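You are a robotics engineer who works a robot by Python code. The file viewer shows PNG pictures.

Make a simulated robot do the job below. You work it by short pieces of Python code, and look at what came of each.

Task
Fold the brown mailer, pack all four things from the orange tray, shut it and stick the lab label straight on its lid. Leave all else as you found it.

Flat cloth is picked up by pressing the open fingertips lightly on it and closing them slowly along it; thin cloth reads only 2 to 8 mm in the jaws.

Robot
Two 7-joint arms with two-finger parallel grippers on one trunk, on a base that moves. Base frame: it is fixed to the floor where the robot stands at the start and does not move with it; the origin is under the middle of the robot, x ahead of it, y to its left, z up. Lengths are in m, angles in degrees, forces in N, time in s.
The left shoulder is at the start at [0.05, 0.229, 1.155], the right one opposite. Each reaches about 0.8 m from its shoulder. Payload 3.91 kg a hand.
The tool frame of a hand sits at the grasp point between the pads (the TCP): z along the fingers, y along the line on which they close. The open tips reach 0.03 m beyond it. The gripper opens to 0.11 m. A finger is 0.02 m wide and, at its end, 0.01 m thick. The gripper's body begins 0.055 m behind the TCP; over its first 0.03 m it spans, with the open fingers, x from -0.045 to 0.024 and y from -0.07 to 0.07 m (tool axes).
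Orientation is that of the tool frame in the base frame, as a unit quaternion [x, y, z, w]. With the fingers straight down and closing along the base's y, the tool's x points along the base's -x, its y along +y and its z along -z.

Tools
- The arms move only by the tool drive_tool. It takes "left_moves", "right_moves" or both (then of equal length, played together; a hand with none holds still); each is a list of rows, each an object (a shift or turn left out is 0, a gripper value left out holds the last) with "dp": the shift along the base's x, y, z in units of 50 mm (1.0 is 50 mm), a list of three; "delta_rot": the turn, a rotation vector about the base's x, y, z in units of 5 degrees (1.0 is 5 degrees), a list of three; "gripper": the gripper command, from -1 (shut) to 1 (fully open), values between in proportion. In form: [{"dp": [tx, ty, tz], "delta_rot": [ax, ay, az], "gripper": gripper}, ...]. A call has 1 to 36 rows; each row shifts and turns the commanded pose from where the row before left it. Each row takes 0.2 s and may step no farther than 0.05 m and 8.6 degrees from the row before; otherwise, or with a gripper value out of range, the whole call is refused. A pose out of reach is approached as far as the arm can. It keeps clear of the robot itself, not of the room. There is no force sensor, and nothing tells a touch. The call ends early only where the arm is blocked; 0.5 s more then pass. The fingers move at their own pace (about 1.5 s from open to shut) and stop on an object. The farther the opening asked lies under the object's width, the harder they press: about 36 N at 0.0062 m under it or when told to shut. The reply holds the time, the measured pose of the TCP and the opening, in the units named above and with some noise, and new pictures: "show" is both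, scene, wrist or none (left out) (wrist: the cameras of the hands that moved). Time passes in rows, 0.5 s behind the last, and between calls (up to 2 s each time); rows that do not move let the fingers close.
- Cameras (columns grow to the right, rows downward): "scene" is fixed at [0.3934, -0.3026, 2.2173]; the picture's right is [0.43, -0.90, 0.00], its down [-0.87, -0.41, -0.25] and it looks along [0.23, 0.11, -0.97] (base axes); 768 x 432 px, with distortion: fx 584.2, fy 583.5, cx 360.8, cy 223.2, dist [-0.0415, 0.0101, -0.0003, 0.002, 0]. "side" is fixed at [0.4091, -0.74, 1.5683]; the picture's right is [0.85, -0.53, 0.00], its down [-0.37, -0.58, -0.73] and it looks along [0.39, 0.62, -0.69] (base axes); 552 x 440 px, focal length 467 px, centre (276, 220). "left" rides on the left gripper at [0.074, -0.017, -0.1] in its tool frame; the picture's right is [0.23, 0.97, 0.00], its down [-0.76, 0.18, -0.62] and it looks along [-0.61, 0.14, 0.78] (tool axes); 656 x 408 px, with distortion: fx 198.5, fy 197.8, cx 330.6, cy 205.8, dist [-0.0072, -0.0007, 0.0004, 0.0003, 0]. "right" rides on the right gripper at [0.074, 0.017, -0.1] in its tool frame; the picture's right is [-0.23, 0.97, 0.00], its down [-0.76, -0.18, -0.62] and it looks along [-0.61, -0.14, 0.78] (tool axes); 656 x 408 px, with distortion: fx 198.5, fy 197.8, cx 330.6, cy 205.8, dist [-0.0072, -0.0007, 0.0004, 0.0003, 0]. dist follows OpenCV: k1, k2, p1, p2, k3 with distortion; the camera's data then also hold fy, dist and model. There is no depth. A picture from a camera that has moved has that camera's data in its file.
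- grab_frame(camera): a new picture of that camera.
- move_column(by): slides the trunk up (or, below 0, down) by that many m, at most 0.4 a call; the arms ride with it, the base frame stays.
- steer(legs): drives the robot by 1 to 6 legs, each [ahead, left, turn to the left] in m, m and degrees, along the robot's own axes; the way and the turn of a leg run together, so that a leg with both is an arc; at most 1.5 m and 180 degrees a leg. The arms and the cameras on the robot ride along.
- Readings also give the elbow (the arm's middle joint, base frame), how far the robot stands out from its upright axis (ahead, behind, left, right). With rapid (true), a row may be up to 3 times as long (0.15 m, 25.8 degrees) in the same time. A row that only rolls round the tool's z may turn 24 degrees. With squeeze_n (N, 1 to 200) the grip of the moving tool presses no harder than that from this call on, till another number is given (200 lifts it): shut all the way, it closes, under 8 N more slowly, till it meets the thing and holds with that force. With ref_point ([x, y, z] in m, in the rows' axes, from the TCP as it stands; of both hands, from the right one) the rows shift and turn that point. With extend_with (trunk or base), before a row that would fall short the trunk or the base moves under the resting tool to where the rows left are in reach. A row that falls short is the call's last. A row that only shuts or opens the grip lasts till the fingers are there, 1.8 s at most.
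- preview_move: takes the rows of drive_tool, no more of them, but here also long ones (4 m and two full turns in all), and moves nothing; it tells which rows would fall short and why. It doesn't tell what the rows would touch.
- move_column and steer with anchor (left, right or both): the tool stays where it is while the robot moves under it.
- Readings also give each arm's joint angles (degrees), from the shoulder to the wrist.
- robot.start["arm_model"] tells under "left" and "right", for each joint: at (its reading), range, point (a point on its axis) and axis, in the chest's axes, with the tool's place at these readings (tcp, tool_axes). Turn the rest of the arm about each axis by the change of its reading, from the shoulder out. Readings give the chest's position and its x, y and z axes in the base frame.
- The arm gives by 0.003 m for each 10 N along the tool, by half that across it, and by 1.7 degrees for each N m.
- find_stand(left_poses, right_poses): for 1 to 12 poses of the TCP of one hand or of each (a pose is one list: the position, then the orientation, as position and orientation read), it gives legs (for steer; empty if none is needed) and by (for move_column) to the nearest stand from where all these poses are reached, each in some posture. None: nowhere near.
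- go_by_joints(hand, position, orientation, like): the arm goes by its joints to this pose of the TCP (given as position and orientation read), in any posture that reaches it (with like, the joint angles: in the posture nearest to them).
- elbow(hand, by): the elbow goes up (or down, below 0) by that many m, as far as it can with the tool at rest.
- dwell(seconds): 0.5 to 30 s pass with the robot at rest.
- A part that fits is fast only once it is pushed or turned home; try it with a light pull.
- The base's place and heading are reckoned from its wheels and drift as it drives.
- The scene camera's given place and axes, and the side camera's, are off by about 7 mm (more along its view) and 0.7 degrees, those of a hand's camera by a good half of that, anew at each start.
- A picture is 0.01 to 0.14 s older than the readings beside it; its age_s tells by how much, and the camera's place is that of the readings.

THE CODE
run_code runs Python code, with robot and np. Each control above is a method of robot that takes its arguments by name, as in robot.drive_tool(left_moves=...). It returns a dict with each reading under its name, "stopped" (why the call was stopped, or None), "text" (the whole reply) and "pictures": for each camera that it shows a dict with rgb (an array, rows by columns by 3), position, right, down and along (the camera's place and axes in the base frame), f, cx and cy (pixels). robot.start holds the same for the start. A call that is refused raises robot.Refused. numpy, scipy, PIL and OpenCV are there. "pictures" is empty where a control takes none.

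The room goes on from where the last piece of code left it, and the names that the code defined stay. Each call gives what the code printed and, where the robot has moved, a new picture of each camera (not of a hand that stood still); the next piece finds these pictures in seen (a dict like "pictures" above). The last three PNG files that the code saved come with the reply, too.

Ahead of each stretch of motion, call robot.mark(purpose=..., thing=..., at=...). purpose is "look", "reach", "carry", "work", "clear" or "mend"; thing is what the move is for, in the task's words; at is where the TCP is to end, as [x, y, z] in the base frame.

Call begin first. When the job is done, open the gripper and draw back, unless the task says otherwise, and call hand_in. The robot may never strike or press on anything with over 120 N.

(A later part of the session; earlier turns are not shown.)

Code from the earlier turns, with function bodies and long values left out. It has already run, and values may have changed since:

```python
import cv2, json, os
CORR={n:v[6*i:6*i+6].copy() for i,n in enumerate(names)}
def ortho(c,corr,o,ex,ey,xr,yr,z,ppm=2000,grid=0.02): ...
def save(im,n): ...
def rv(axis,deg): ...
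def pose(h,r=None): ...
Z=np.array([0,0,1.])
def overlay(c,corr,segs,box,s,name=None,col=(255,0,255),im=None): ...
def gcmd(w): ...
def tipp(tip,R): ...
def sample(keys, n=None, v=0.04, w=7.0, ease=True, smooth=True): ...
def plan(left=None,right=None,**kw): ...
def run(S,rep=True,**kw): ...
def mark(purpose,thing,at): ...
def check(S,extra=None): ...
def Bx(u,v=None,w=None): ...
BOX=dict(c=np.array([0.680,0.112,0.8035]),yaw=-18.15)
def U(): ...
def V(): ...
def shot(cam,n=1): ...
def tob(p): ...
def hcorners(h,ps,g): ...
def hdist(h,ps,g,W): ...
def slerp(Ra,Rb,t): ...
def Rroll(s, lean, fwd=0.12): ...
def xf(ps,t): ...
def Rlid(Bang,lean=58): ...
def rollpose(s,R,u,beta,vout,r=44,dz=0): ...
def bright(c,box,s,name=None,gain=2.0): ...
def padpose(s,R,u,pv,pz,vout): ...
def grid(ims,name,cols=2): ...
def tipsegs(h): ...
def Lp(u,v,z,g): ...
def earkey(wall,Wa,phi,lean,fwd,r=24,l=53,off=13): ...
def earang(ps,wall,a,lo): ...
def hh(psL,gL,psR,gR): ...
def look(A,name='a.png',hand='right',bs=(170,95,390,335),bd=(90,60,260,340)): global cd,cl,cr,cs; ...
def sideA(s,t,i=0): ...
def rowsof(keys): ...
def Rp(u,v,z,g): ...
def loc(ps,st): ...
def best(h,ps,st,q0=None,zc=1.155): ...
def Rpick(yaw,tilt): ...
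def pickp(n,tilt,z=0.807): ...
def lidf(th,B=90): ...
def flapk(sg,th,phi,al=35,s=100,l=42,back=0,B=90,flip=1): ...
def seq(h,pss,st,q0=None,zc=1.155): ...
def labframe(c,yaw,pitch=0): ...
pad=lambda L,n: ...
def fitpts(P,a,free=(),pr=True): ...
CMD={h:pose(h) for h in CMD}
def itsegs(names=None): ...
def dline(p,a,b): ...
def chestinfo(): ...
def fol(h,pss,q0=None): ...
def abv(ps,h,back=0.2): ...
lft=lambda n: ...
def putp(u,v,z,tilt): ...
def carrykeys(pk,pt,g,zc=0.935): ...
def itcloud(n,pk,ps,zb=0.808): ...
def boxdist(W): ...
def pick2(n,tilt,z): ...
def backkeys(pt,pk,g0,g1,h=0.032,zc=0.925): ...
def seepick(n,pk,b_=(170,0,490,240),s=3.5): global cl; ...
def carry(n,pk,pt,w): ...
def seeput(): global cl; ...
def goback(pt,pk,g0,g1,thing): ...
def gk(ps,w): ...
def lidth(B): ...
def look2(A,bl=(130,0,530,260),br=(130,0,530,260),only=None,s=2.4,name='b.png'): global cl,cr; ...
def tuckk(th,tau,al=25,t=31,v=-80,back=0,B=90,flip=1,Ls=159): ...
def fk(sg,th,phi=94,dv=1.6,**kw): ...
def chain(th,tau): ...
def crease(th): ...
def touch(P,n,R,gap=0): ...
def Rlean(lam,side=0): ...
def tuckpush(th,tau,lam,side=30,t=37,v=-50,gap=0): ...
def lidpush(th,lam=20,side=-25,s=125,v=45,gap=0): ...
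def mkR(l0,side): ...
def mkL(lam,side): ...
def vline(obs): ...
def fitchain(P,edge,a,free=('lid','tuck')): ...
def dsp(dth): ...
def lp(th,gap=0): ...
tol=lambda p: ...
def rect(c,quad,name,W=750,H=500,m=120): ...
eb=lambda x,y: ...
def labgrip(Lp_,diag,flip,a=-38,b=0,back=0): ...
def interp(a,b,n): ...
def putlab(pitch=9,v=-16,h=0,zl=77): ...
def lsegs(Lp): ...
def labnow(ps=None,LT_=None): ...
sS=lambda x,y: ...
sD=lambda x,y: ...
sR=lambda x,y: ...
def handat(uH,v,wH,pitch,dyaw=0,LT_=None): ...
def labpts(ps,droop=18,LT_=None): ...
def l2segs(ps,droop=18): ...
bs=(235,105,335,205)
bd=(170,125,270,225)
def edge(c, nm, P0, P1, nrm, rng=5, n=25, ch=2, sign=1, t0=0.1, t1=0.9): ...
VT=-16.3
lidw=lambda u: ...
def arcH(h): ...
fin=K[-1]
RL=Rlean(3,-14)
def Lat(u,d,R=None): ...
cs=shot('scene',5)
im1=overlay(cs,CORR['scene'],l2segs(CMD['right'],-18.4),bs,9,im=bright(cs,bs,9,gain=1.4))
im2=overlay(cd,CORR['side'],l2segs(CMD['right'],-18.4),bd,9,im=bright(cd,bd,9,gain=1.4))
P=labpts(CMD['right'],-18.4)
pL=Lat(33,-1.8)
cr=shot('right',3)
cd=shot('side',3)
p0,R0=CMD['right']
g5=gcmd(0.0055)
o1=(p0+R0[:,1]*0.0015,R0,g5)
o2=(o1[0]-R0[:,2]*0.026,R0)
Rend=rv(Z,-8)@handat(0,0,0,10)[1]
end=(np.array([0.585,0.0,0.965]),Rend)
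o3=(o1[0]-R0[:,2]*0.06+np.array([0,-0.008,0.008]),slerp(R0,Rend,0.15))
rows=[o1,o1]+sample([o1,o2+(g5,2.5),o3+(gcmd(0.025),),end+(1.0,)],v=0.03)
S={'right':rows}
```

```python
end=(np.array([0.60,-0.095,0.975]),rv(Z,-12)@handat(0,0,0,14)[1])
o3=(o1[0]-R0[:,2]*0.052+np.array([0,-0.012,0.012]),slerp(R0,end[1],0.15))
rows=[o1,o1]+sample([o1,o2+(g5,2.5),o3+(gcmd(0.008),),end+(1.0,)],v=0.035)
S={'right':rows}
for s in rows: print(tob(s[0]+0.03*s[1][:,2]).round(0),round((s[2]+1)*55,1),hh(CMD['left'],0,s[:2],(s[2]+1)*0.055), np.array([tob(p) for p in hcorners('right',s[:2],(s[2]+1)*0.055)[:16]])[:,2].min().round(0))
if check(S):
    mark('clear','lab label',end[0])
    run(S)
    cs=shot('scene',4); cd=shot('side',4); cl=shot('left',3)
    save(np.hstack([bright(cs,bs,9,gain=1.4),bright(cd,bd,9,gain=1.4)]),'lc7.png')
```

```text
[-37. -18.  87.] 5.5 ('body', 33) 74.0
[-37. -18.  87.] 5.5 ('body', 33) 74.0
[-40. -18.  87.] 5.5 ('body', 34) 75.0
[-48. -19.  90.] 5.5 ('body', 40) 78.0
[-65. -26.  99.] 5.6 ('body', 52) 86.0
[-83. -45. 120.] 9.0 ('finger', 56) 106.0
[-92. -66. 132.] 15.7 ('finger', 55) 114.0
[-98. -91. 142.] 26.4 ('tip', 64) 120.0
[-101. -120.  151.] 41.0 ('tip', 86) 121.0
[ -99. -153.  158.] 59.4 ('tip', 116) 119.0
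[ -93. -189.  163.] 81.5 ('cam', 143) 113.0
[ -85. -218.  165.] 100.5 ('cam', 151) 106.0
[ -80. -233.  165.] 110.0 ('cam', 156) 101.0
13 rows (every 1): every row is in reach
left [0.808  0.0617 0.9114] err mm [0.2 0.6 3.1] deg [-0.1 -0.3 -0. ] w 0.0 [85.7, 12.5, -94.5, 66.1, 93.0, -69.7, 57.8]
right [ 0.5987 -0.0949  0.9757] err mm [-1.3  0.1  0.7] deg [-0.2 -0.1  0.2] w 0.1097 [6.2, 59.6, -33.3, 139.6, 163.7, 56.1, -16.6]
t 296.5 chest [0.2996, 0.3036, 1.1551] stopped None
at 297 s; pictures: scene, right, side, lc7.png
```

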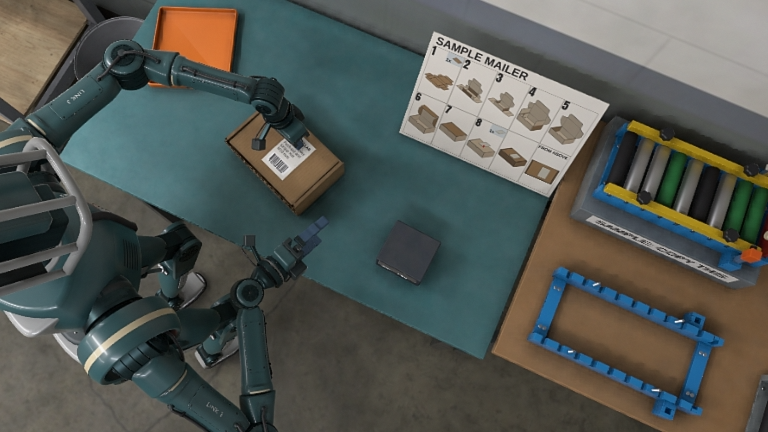

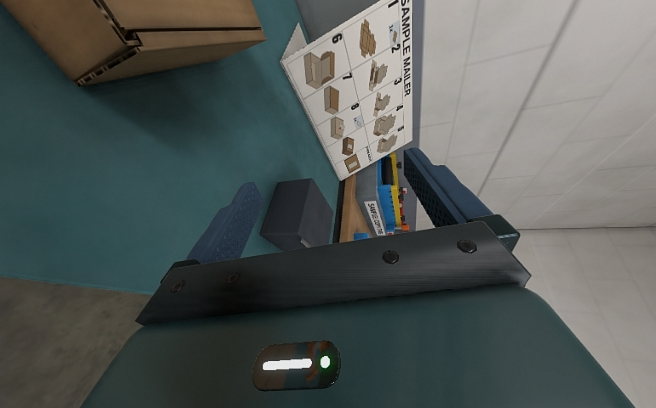

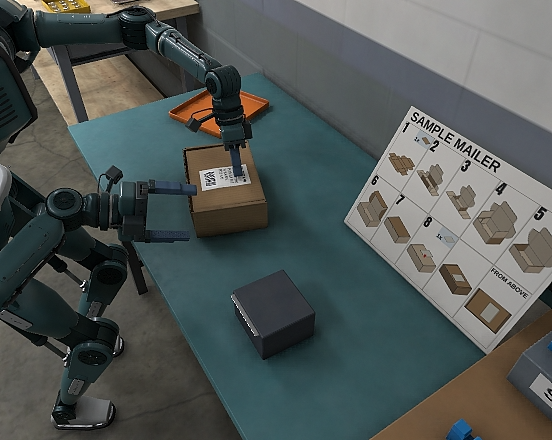

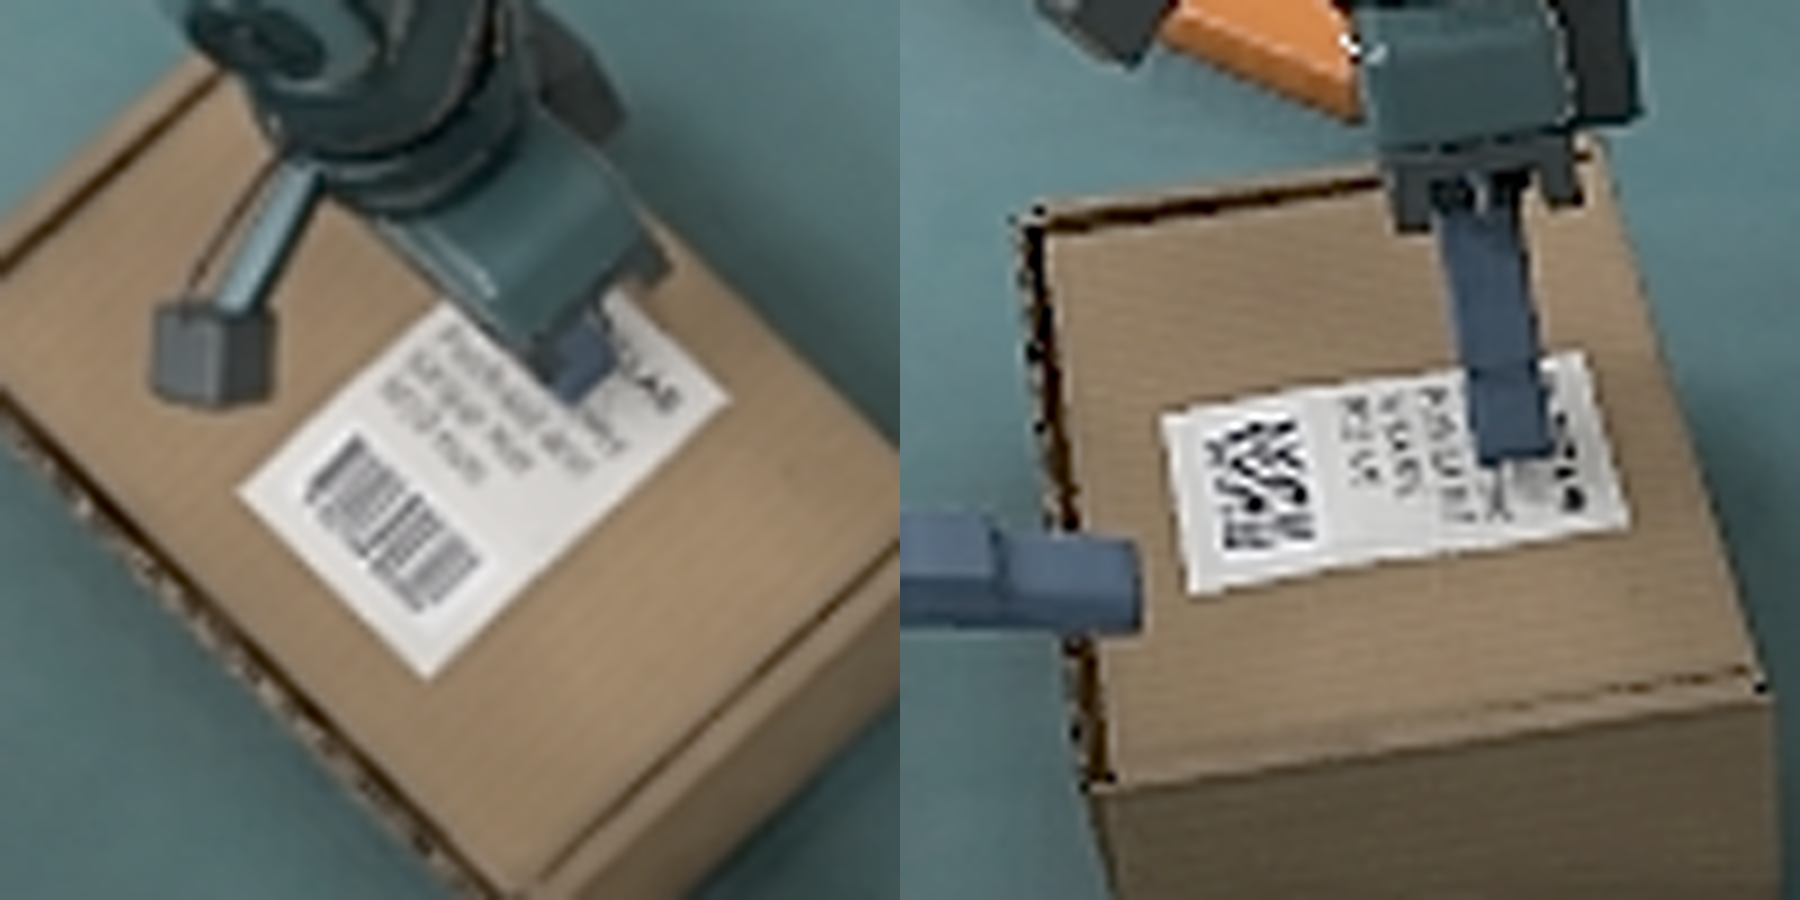

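```python
def labmeas():
    for nm,c in [('scene',cs),('side',cd)]:
        o=[]
        for u0,u1 in [(-54,-17),(-15,21),(23,59)]:
            o.append(edge(c,nm,Bx(u0,-55.5,lidw(u0)+1),Bx(u1,-55.5,lidw(u1)+1),V(),sign=1,t0=0.08,t1=0.92))
        print(nm,'right edge by strip',[tuple(float(x) for x in k) for k in o])
        print(nm,'right all',[float(x) for x in edge(c,nm,Bx(-54,-55.5,lidw(-54)+1),Bx(59,-55.5,lidw(59)+1),V(),sign=1,n=50,t0=.04,t1=.96)],
          'near',[float(x) for x in edge(c,nm,Bx(-55,-55,lidw(-55)+1),Bx(-55,21,lidw(-55)+1),U(),sign=1)],
          'lid right wall',[float(x) for x in edge(c,nm,Bx(-80,-127,77),Bx(80,-127,77),V(),ch=0,sign=1,rng=4)])
cs=shot('scene',8); cd=shot('side',8); labmeas()
print({k:v for k,v in robot.start['arm_model']['left'].items() if k not in('tcp','tool_axes')} if isinstance(robot.start['arm_model']['left'],dict) else robot.start['arm_model']['left'])
save(bright(cl,(230,0,500,240),4,gain=1.2),'lc8.png')
```

```text
scene right edge by strip [(1.1, 1.01, 0.09), (1.0, -1.11, 0.1), (0.8, 0.48, 0.12)]
scene right all [1.0, -0.23, 0.2] near [0.0, -0.14, 0.08] lid right wall [-0.6, -0.18, 0.13]
side right edge by strip [(3.3, 2.01, 0.34), (3.4, -1.16, 0.35), (2.6, -0.09, 0.53)]
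side right all [3.1, -0.68, 0.54] near [0.2, 0.35, 0.35] lid right wall [0.6, -0.14, 0.54]
{'at': [71.52, 34.11, -57.13, 100.03, 77.74, -113.93, 58.9], 'range': [[-66.0, 170.0], [-23.0, 147.0], [-147.0, 147.0], [2.0, 144.0], [-164.0, 164.0], [-115.0, 115.0], [-172.0, 172.0]], 'point': [[0.05, 0.1646, 0.0], [0.05, 0.229, 0.0], [0.123, 0.2812, -0.0244], [0.3058, 0.3889, -0.074], [0.3688, 0.3224, -0.039], [0.4652, 0.1628, 0.0437], [0.4652, 0.1628, -0.0113]], 'axis': [[0.0, -1.0, 0.0], [0.3169, 0.0, 0.9484], [-0.7853, -0.5608, 0.2624], [0.0225, -0.4494, -0.893], [-0.4726, 0.7824, -0.4056], [-0.8562, -0.5167, 0.0007], [0.0006, 0.0003, 1.0]], 'slides': [False, False, False, False, False, False, False]}
at 297 s; pictures: lc8.png
```

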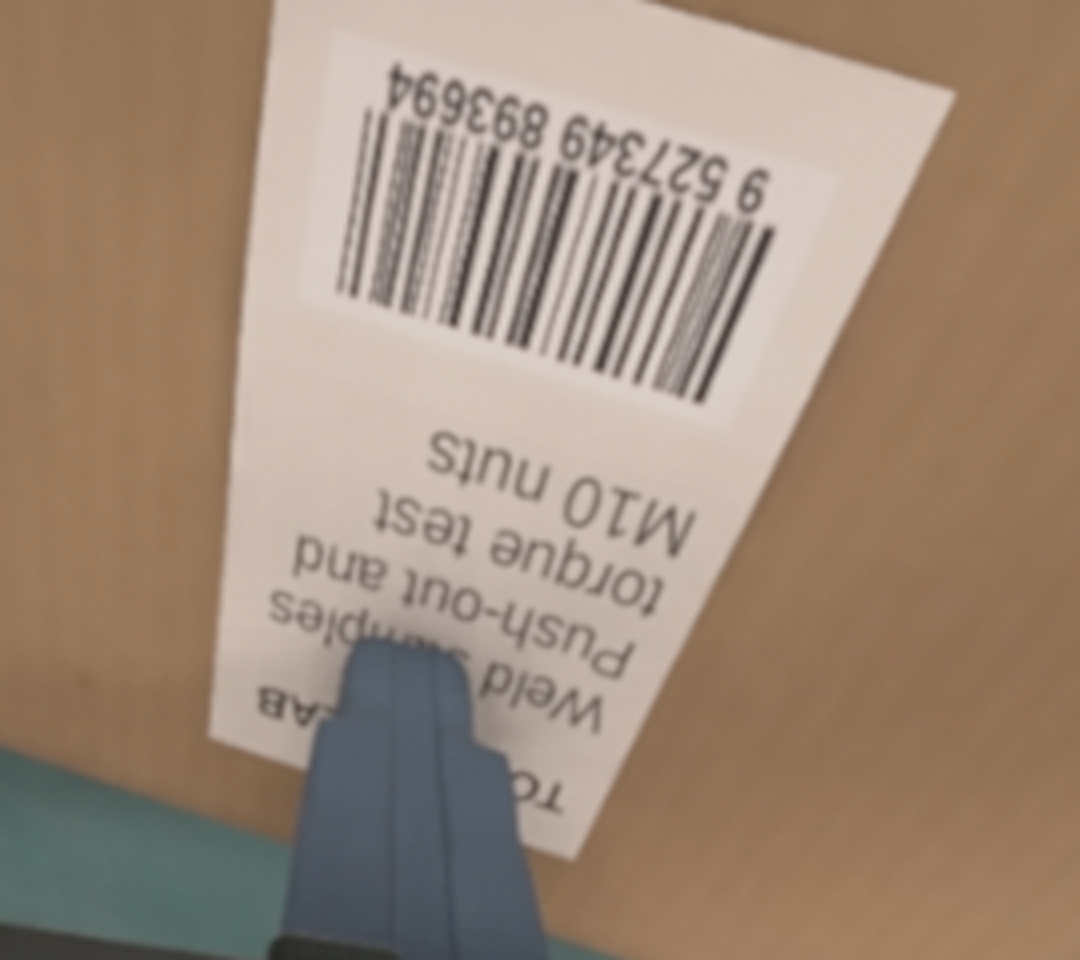

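```python
def defl(): return round((pose('left')[0][2]-CMD['left'][0][2])*1000-2.2,1)
p1=Lat(33,-4.2)
mark('work','lab label',p1[0])
run({'left':[Lat(33,-3.2)+(-1,),p1+(-1,)]}); print('deflection',defl())
RP=Rlean(1.6,-3)
def Lf(u,d): return tipp(Bx(u,VT-1,lidw(u)+0.4+0.4+d),RP)
p2=Lf(2,-4.0)
RM=slerp(RL,RP,0.35)
rows=[Lat(32,4)+(-1,),tipp(Bx(24,VT-4,87),RM)+(-1,),tipp(Bx(10,VT-2,86),slerp(RL,RP,0.8))+(-1,),Lf(3,5)+(-1,),Lf(2,0)+(-1,),Lf(2,-2.6)+(-1,),p2+(-1,)]
S={'left':rows}
if check(S):
    mark('work','lab label',p2[0])
    run(S); print('deflection',defl())
    cs=shot('scene',4); cd=shot('side',4); cl=shot('left',3)
    save(np.hstack([bright(cs,bs,9,gain=1.4),bright(cd,bd,9,gain=1.4)]),'lc9.png')
```

```text
left [0.8079 0.0617 0.9112] err mm [0.1 0.6 5.3] deg [-0.1 -0.3 -0. ] w 0.0 [85.6, 12.5, -94.5, 66.1, 92.9, -69.6, 57.8]
right [ 0.5983 -0.0944  0.9752] err mm [-1.7  0.6  0.2] deg [-0.2 -0.2  0.1] w 0.1097 [6.0, 59.5, -33.4, 139.6, 163.4, 56.2, -16.6]
t 297.2 chest [0.2994, 0.3037, 1.1551] stopped None
deflection 3.1
7 rows (every 1): every row is in reach
left [0.7785 0.0708 0.9095] err mm [-0.3  0.7  5. ] deg [ 0.1 -0.1  0.1] w 0.0 [88.1, 8.2, -98.0, 68.0, 91.0, -78.3, 65.3]
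right [ 0.5983 -0.0945  0.9752] err mm [-1.7  0.5  0.2] deg [-0.3 -0.1  0. ] w 0.1097 [6.1, 59.5, -33.4, 139.6, 163.5, 56.3, -16.6]
t 298.7 chest [0.2995, 0.3036, 1.1551] stopped None
deflection 2.8
at 299 s; pictures: scene, left, side, lc9.png
```

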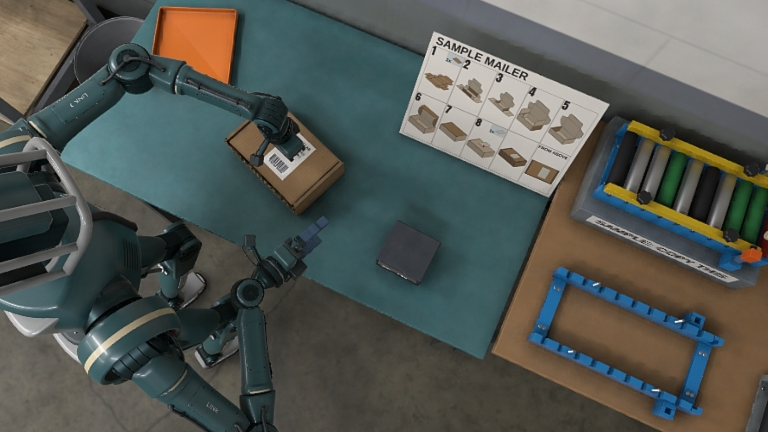

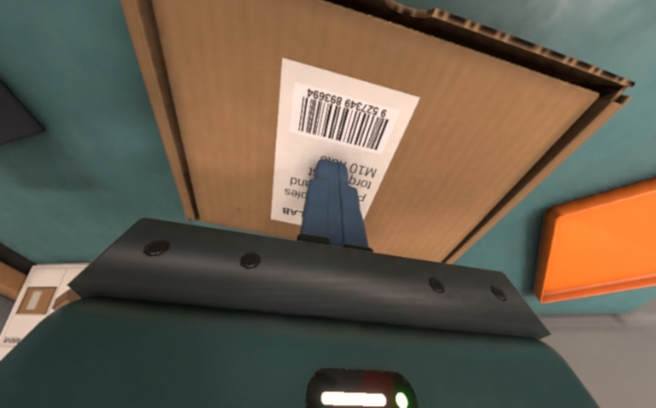

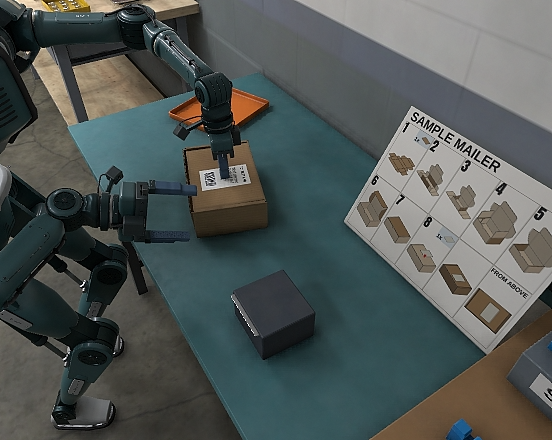

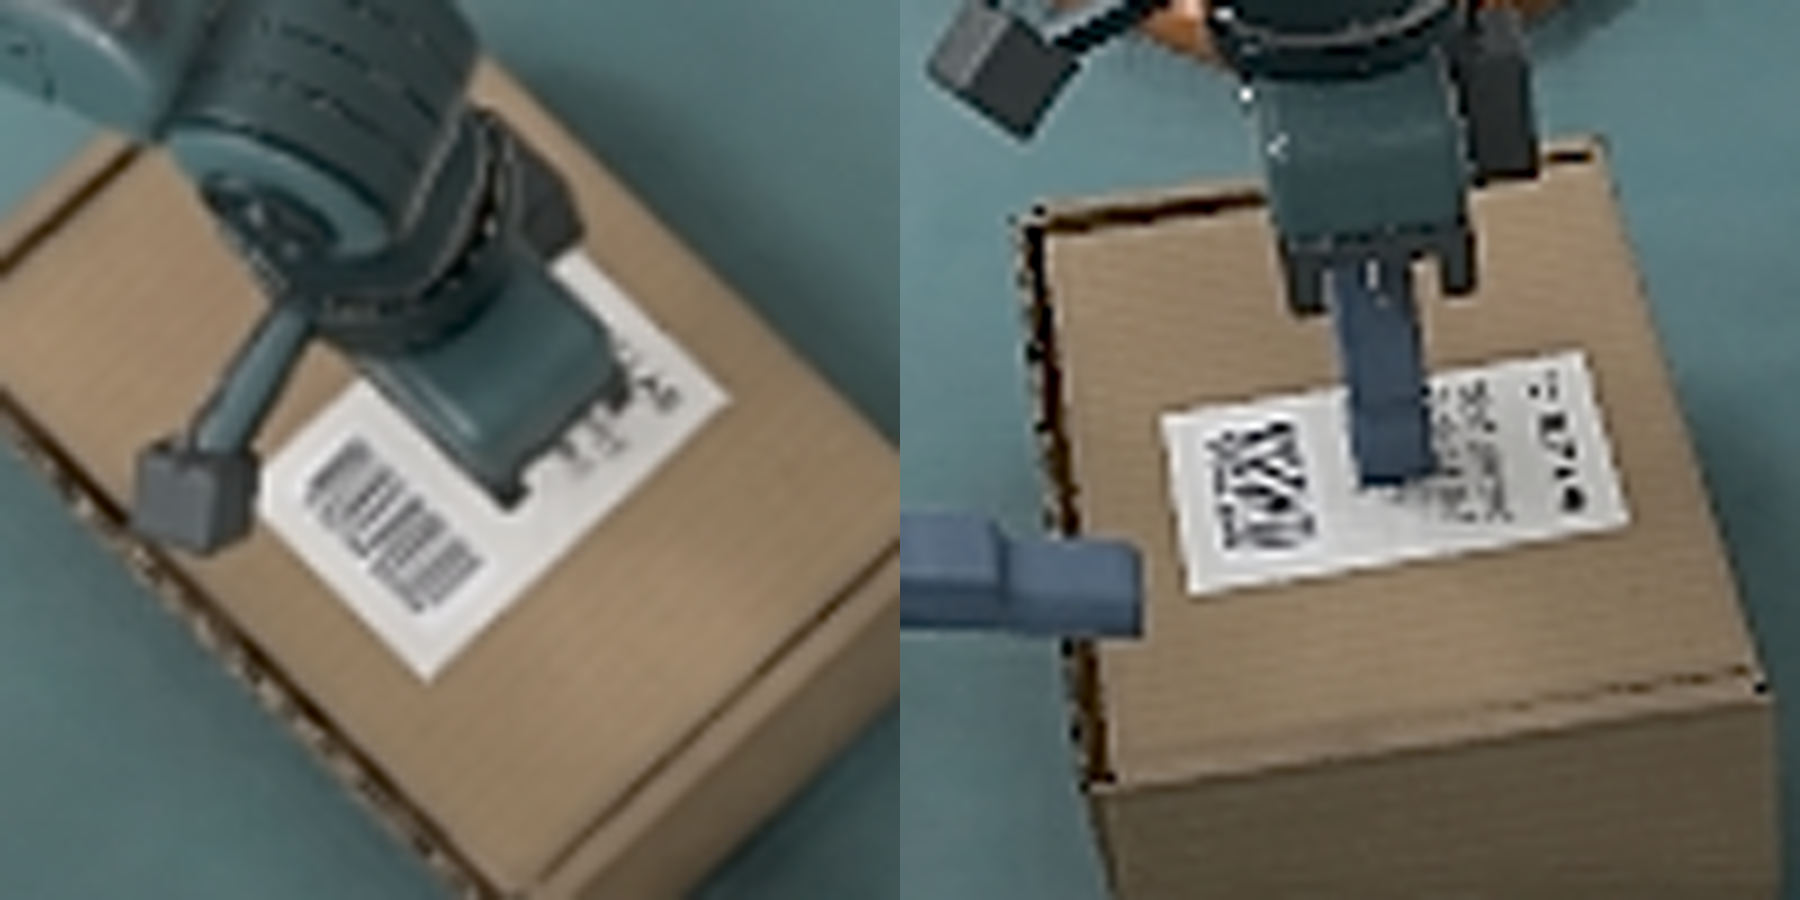

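```python
p3=Lf(-37,-4.2)
rows=[Lf(1,4)+(-1,),Lf(-9,9)+(-1,),Lf(-27,9)+(-1,),Lf(-36,5)+(-1,),Lf(-37,0)+(-1,),Lf(-37,-2.8)+(-1,),p3+(-1,)]
S={'left':rows}
if check(S):
    mark('work','lab label',p3[0])
    run(S); print('deflection',defl())
    cs=shot('scene',4); cd=shot('side',4); cl=shot('left',3); cr=shot('right',3)
    save(np.hstack([bright(cs,bs,9,gain=1.4),bright(cd,bd,9,gain=1.4)]),'ld1.png')
```

```text
7 rows (every 1): every row is in reach
left [0.743  0.0824 0.9079] err mm [ 0.8 -1.3  4.7] deg [-0.  -0.3  0.2] w 0.0 [89.1, 11.3, -99.3, 79.3, 90.1, -77.3, 73.5]
right [ 0.5984 -0.0945  0.9752] err mm [-1.6  0.5  0.2] deg [-0.3 -0.1  0. ] w 0.1097 [6.2, 59.5, -33.3, 139.7, 163.6, 56.4, -16.7]
t 300.2 chest [0.3, 0.303, 1.154] stopped None
deflection 2.5
at 300 s; pictures: scene, left, side, ld1.png
```

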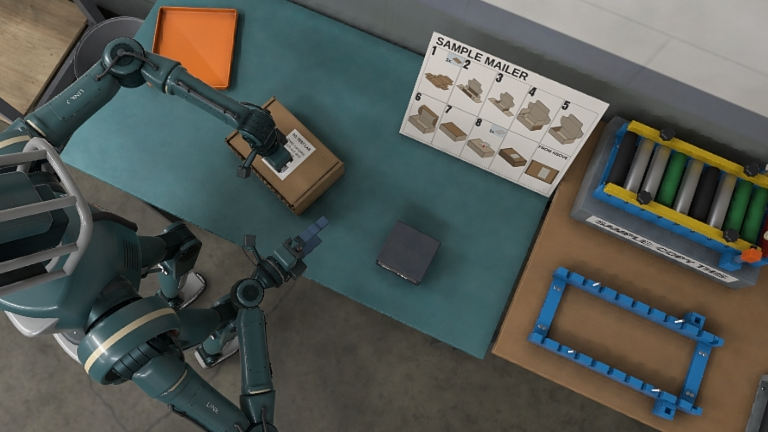

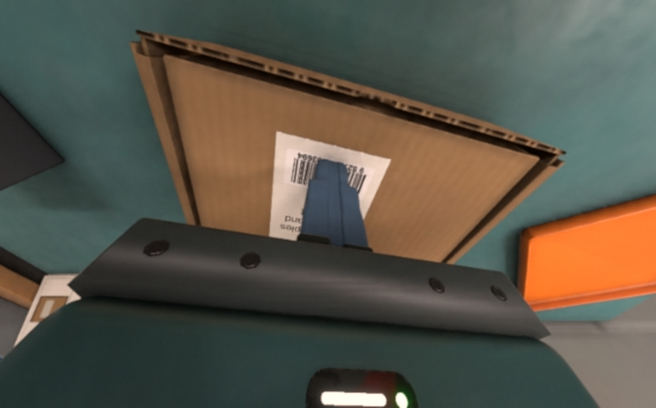

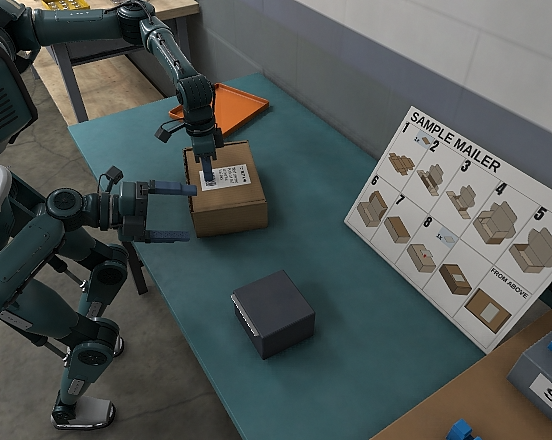

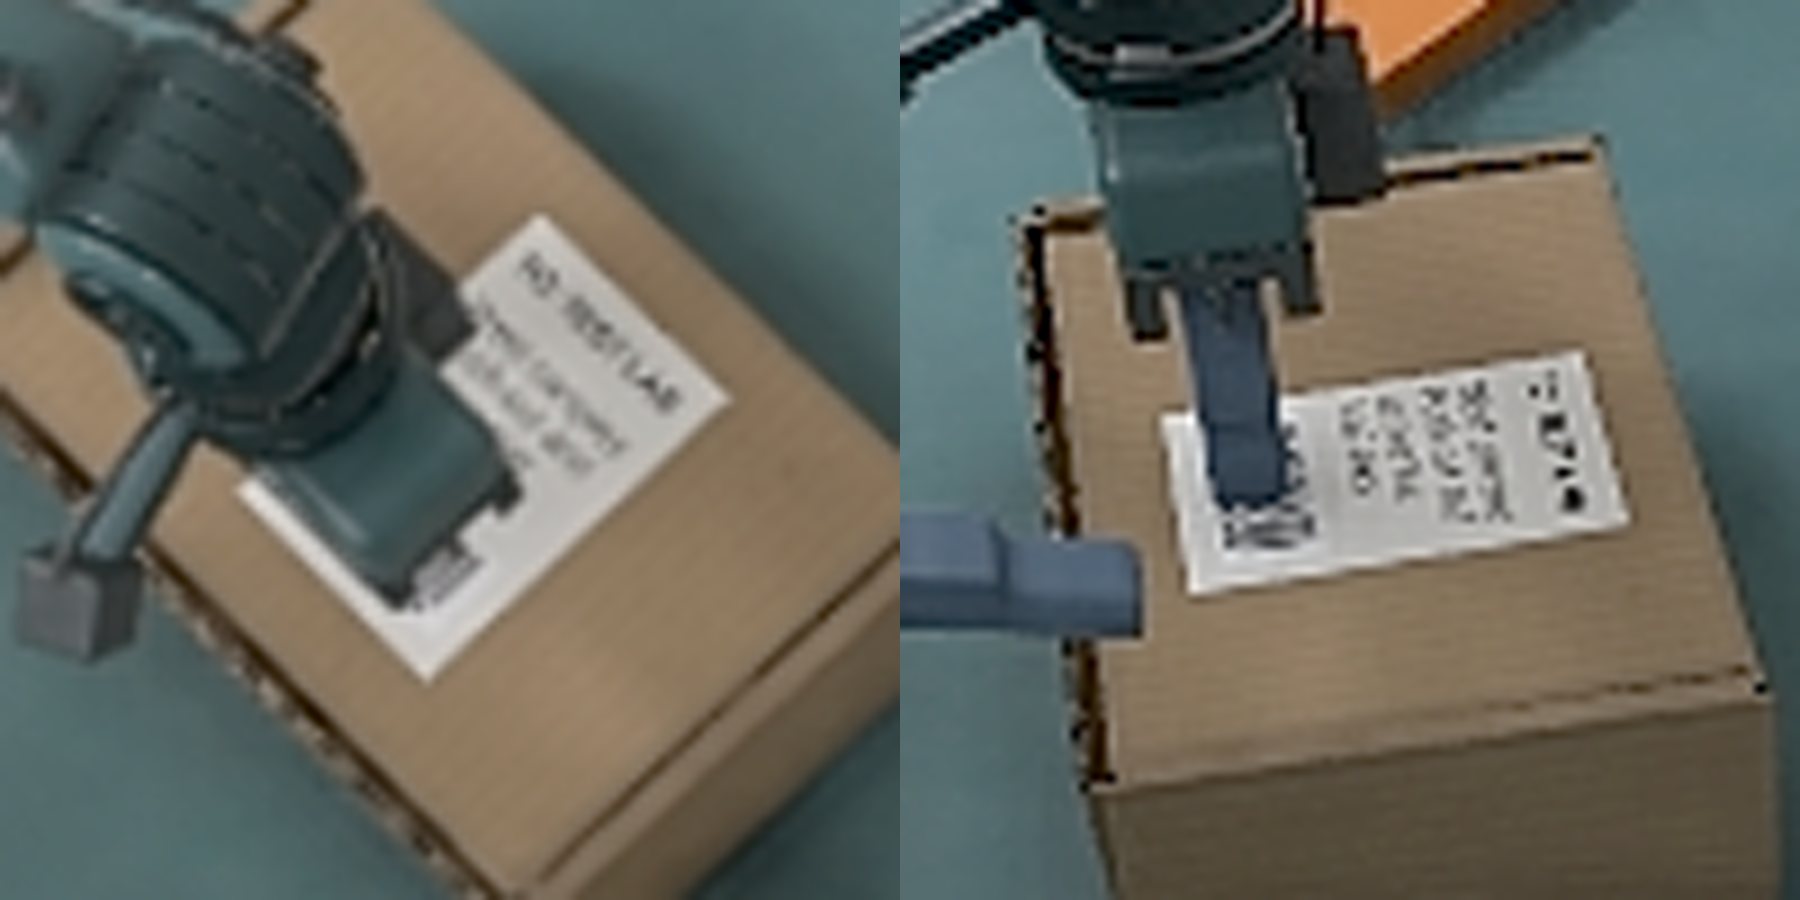

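```python
endL=(np.array([0.675,0.26,1.03]),Rlean(18,-18))
S=plan(left=[Lf(-38,16)+(-1,2.5),endL+(1.0,)],v=0.035)
for s in S['left']: print(tob(s[0]+0.03*s[1][:,2]).round(0),round((s[2]+1)*55,1),hh(s[:2],(s[2]+1)*0.055,CMD['right'],0.11))
if check(S):
    mark('clear','lab label',endL[0])
    run(S)
    cs=shot('scene',8); cd=shot('side',8); cl=shot('left',3); cr=shot('right',3)
    b1=(210,80,360,230); b2=(165,120,285,255)
    grid([bright(cs,b1,6,gain=1.5),bright(cd,b2,6.6,gain=1.5)],'ld2.png')
    labmeas()
```

```text
[-37. -17.  74.] 0.0 ('cam', 96)
[-38. -17.  84.] 0.0 ('cam', 95)
[-39. -17.  96.] 0.5 ('cam', 95)
[-44. -12. 110.] 4.7 ('cam', 98)
[-53.  -1. 123.] 13.1 ('cam', 107)
[-66.  14. 137.] 25.3 ('cam', 124)
[-82.  33. 151.] 41.1 ('cam', 140)
[-102.   56.  166.] 60.2 ('cam', 157)
[-125.   83.  182.] 82.4 ('cam', 172)
[-144.  106.  194.] 100.9 ('cam', 183)
[-153.  117.  200.] 110.0 ('cam', 188)
11 rows (every 1): every row is in reach
left [0.6764 0.2602 1.031 ] err mm [1.4 0.2 1. ] deg [ 0.  -0.1  0.1] w 0.1097 [102.5, 55.2, -90.9, 137.7, 84.4, -72.4, 87.6]
right [ 0.5982 -0.0957  0.9747] err mm [-1.8 -0.7 -0.3] deg [-0.3 -0.1  0. ] w 0.1097 [6.4, 59.7, -33.2, 139.9, 164.1, 56.6, -16.8]
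t 303.0 chest [0.3004, 0.303, 1.1526] stopped None
scene right edge by strip [(0.8, -0.13, 0.06), (0.8, -0.14, 0.09), (0.8, 0.48, 0.08)]
scene right all [0.8, 0.04, 0.09] near [-0.1, 0.14, 0.07] lid right wall [-0.6, -0.19, 0.1]
side right edge by strip [(2.5, -0.36, 0.5), (2.6, 0.55, 0.4), (2.6, 0.08, 0.51)]
side right all [2.6, -0.02, 0.47] near [0.1, 0.29, 0.4] lid right wall [0.6, -0.15, 0.55]
at 303 s; pictures: scene, left, side, ld2.png
```

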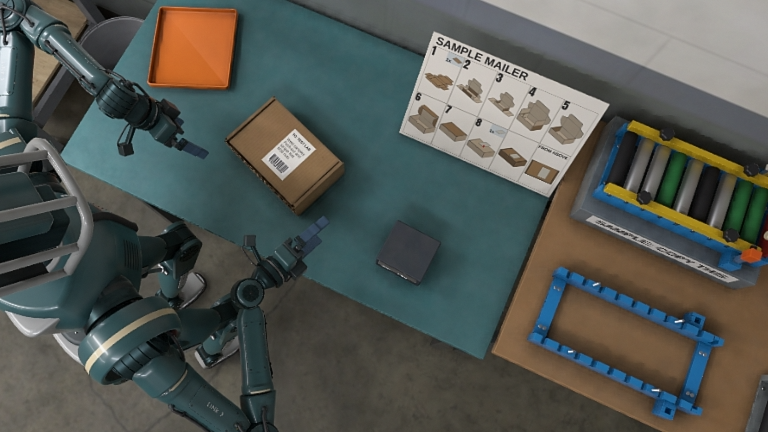

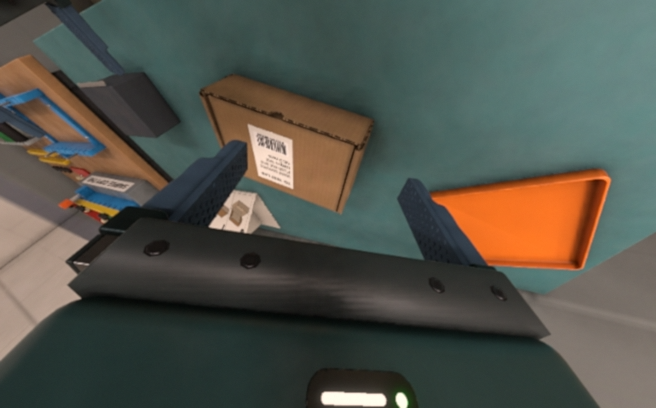

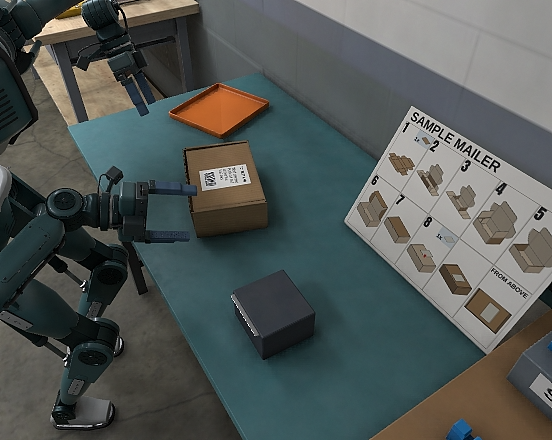

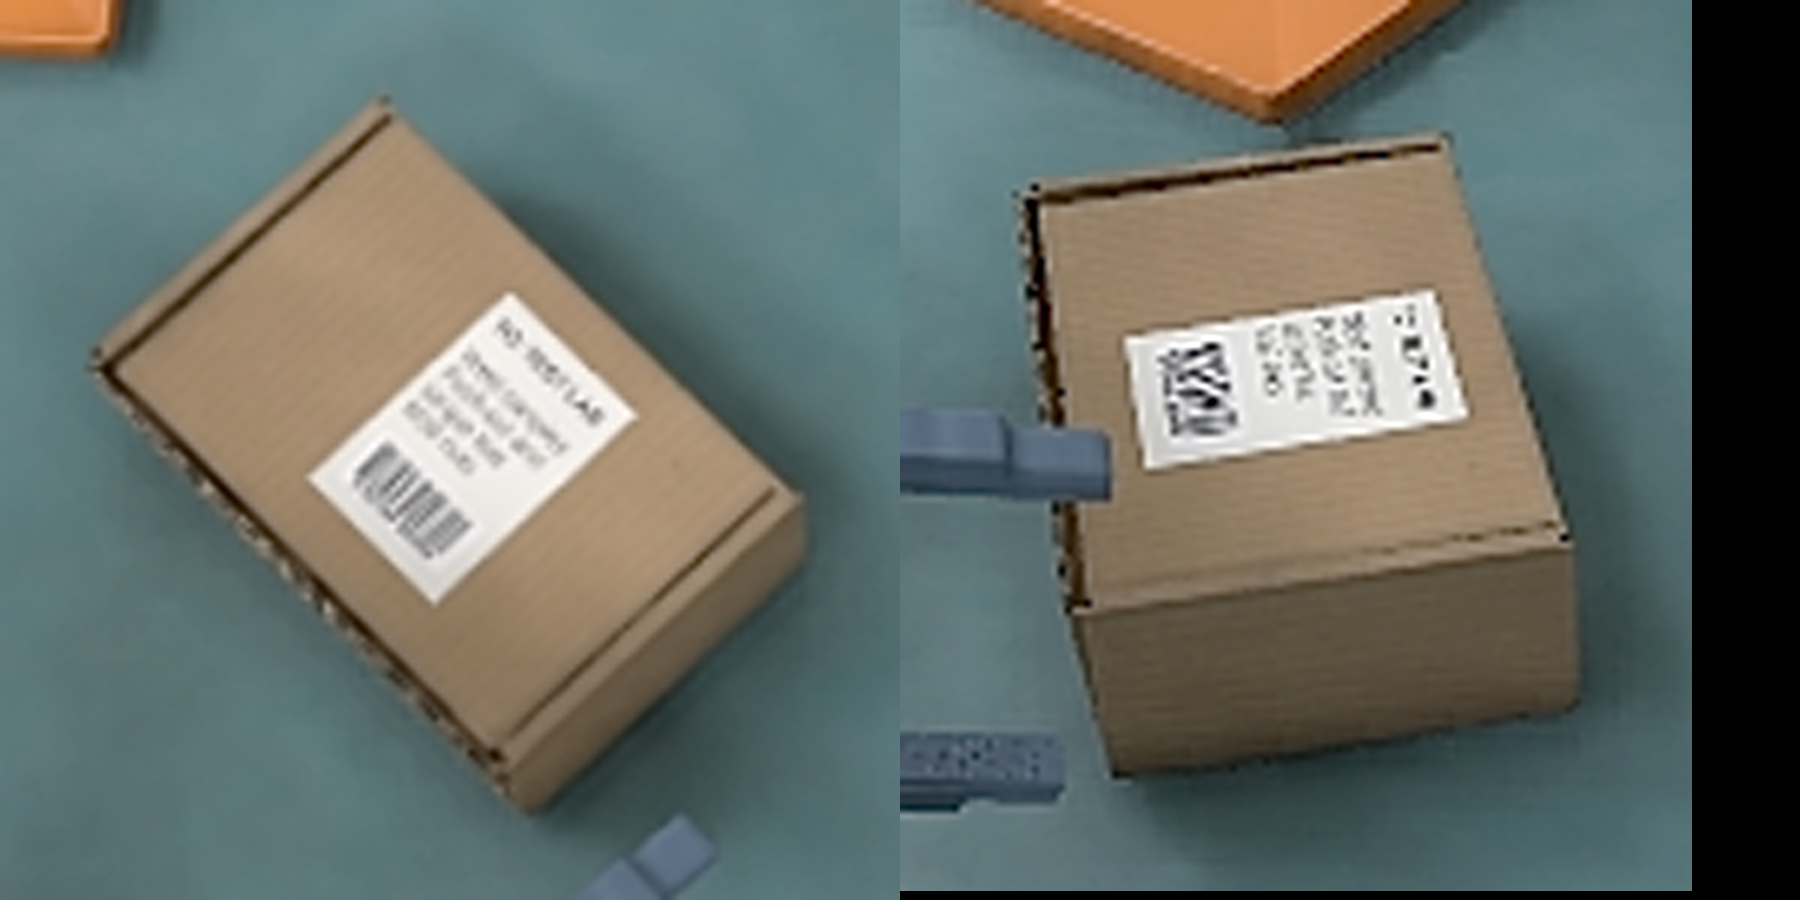

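```python
s0=robot.start['pictures']['scene']['rgb']
grid([cv2.resize(s0,None,fx=1.3,fy=1.3),cv2.resize(cs['rgb'],None,fx=1.3,fy=1.3)],'fin1.png')
d=np.abs(cv2.GaussianBlur(s0,(3,3),0).astype(int)-cv2.GaussianBlur(cs['rgb'],(3,3),0).astype(int)).max(2)
save(cv2.resize(np.clip(d*4,0,255).astype(np.uint8),None,fx=1.6,fy=1.6),'fin2.png')
ims=[]
im=ortho(cs,CORR['scene'],BOX['c'],U(),V(),(-0.11,0.11),(-0.15,0.15),0.803+0.076,ppm=3200,grid=0.02)
save(np.clip(255*(im/255.)**0.7*1.1,0,255).astype(np.uint8),'fin3.png')
Pb=np.array([Bx(u,v,w) for u in np.linspace(-87,84,10) for v in np.linspace(-127,127,14) for w in (0,40,77)])
for h in('left','right'): print(h,round(min(hdist(h,pose(h),0.11,Pb).values())),'mm from the box')
```

```text
left 129 mm from the box
right 98 mm from the box
at 303 s; pictures: fin1.png, fin2.png, fin3.png
```

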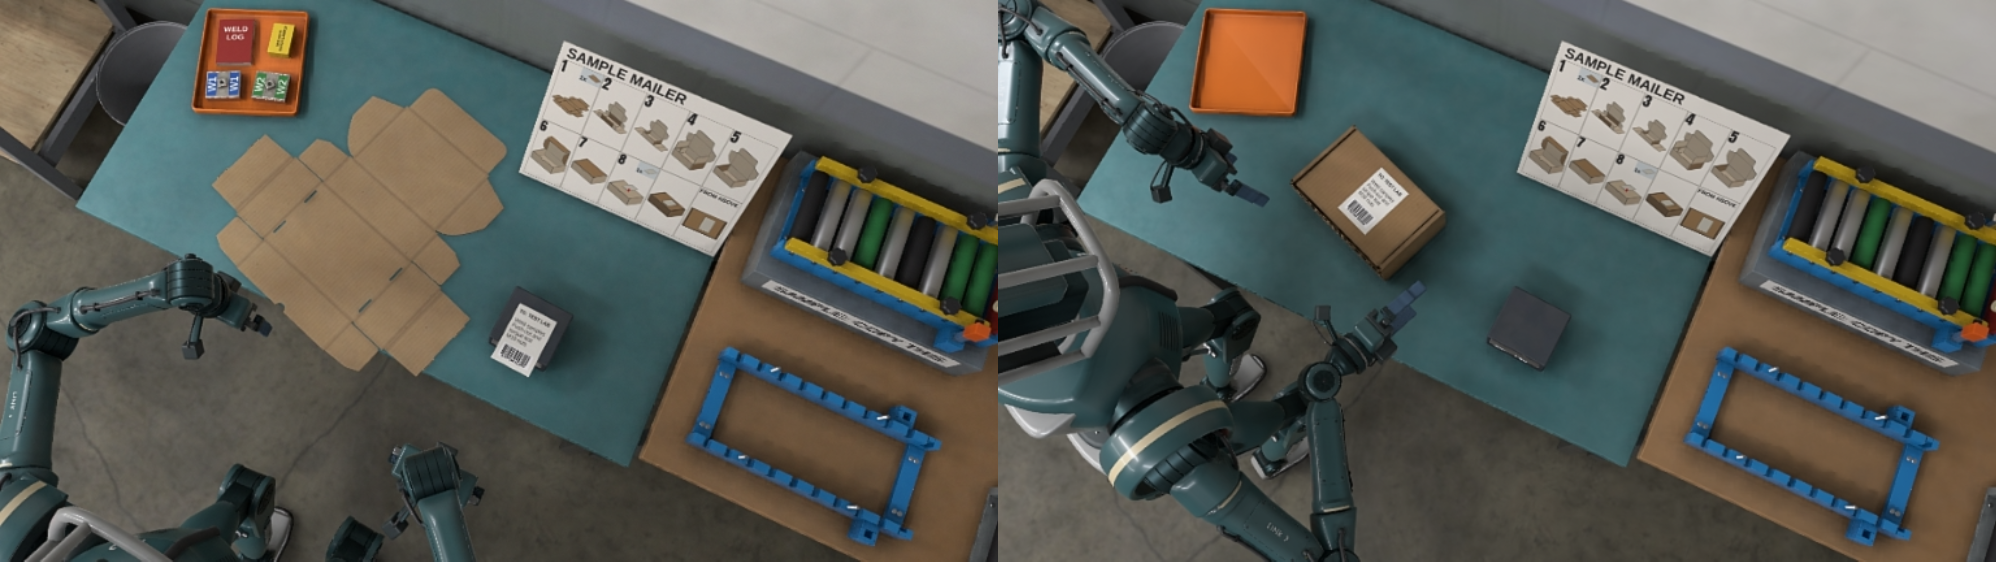

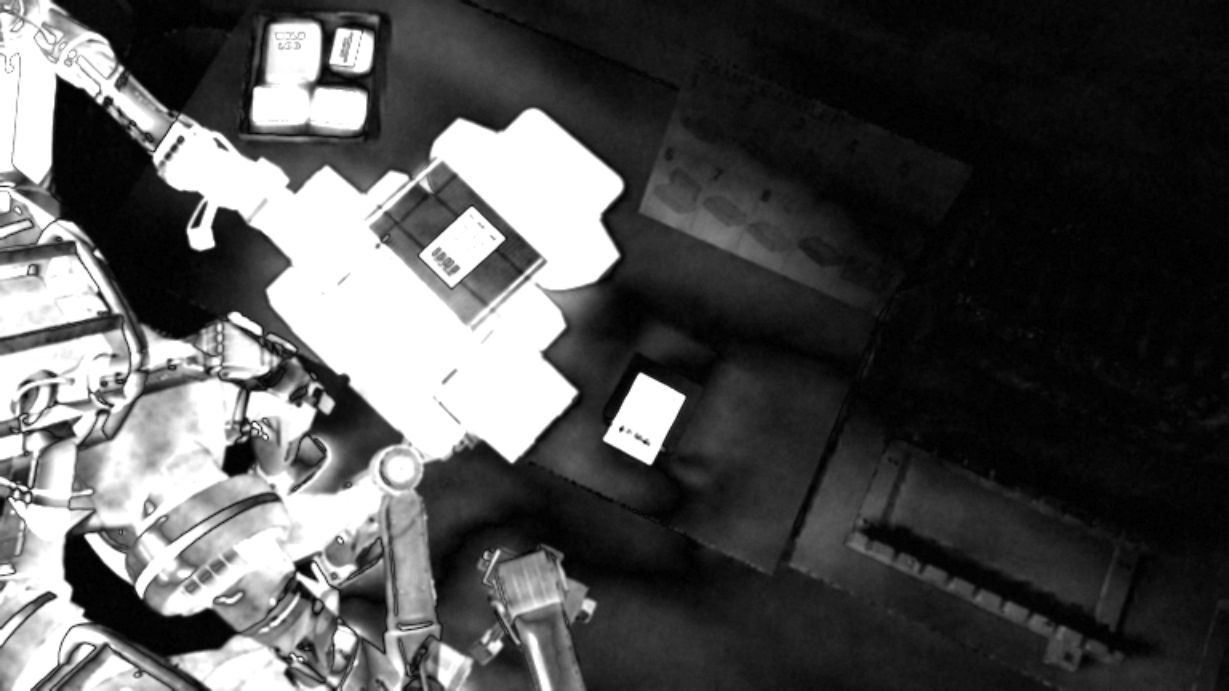

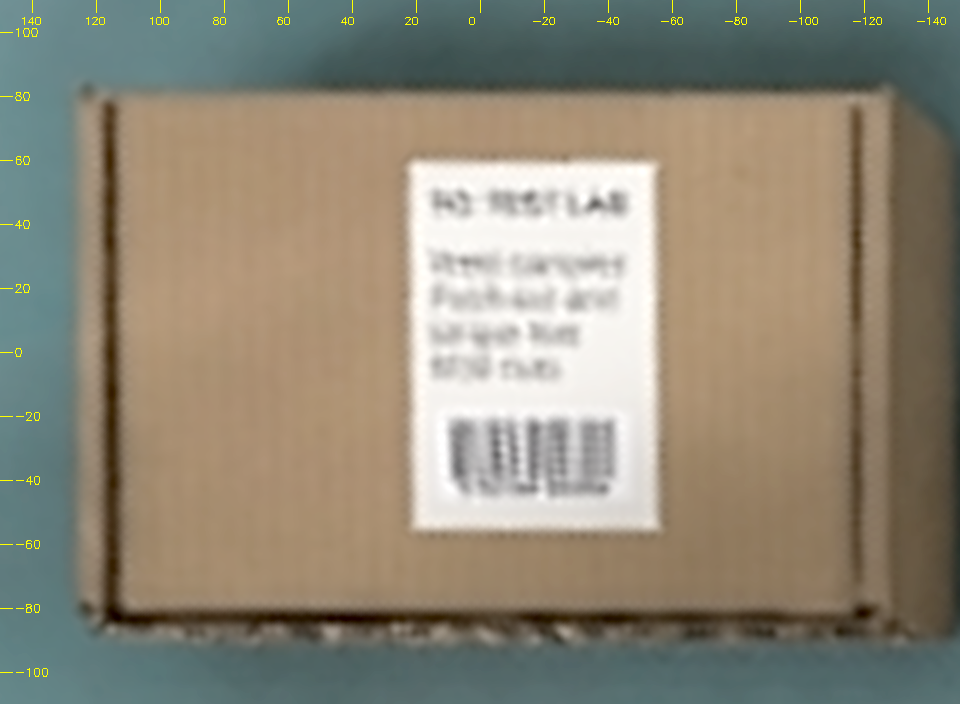

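Request:
hand_in()

```text
Handed in.
```

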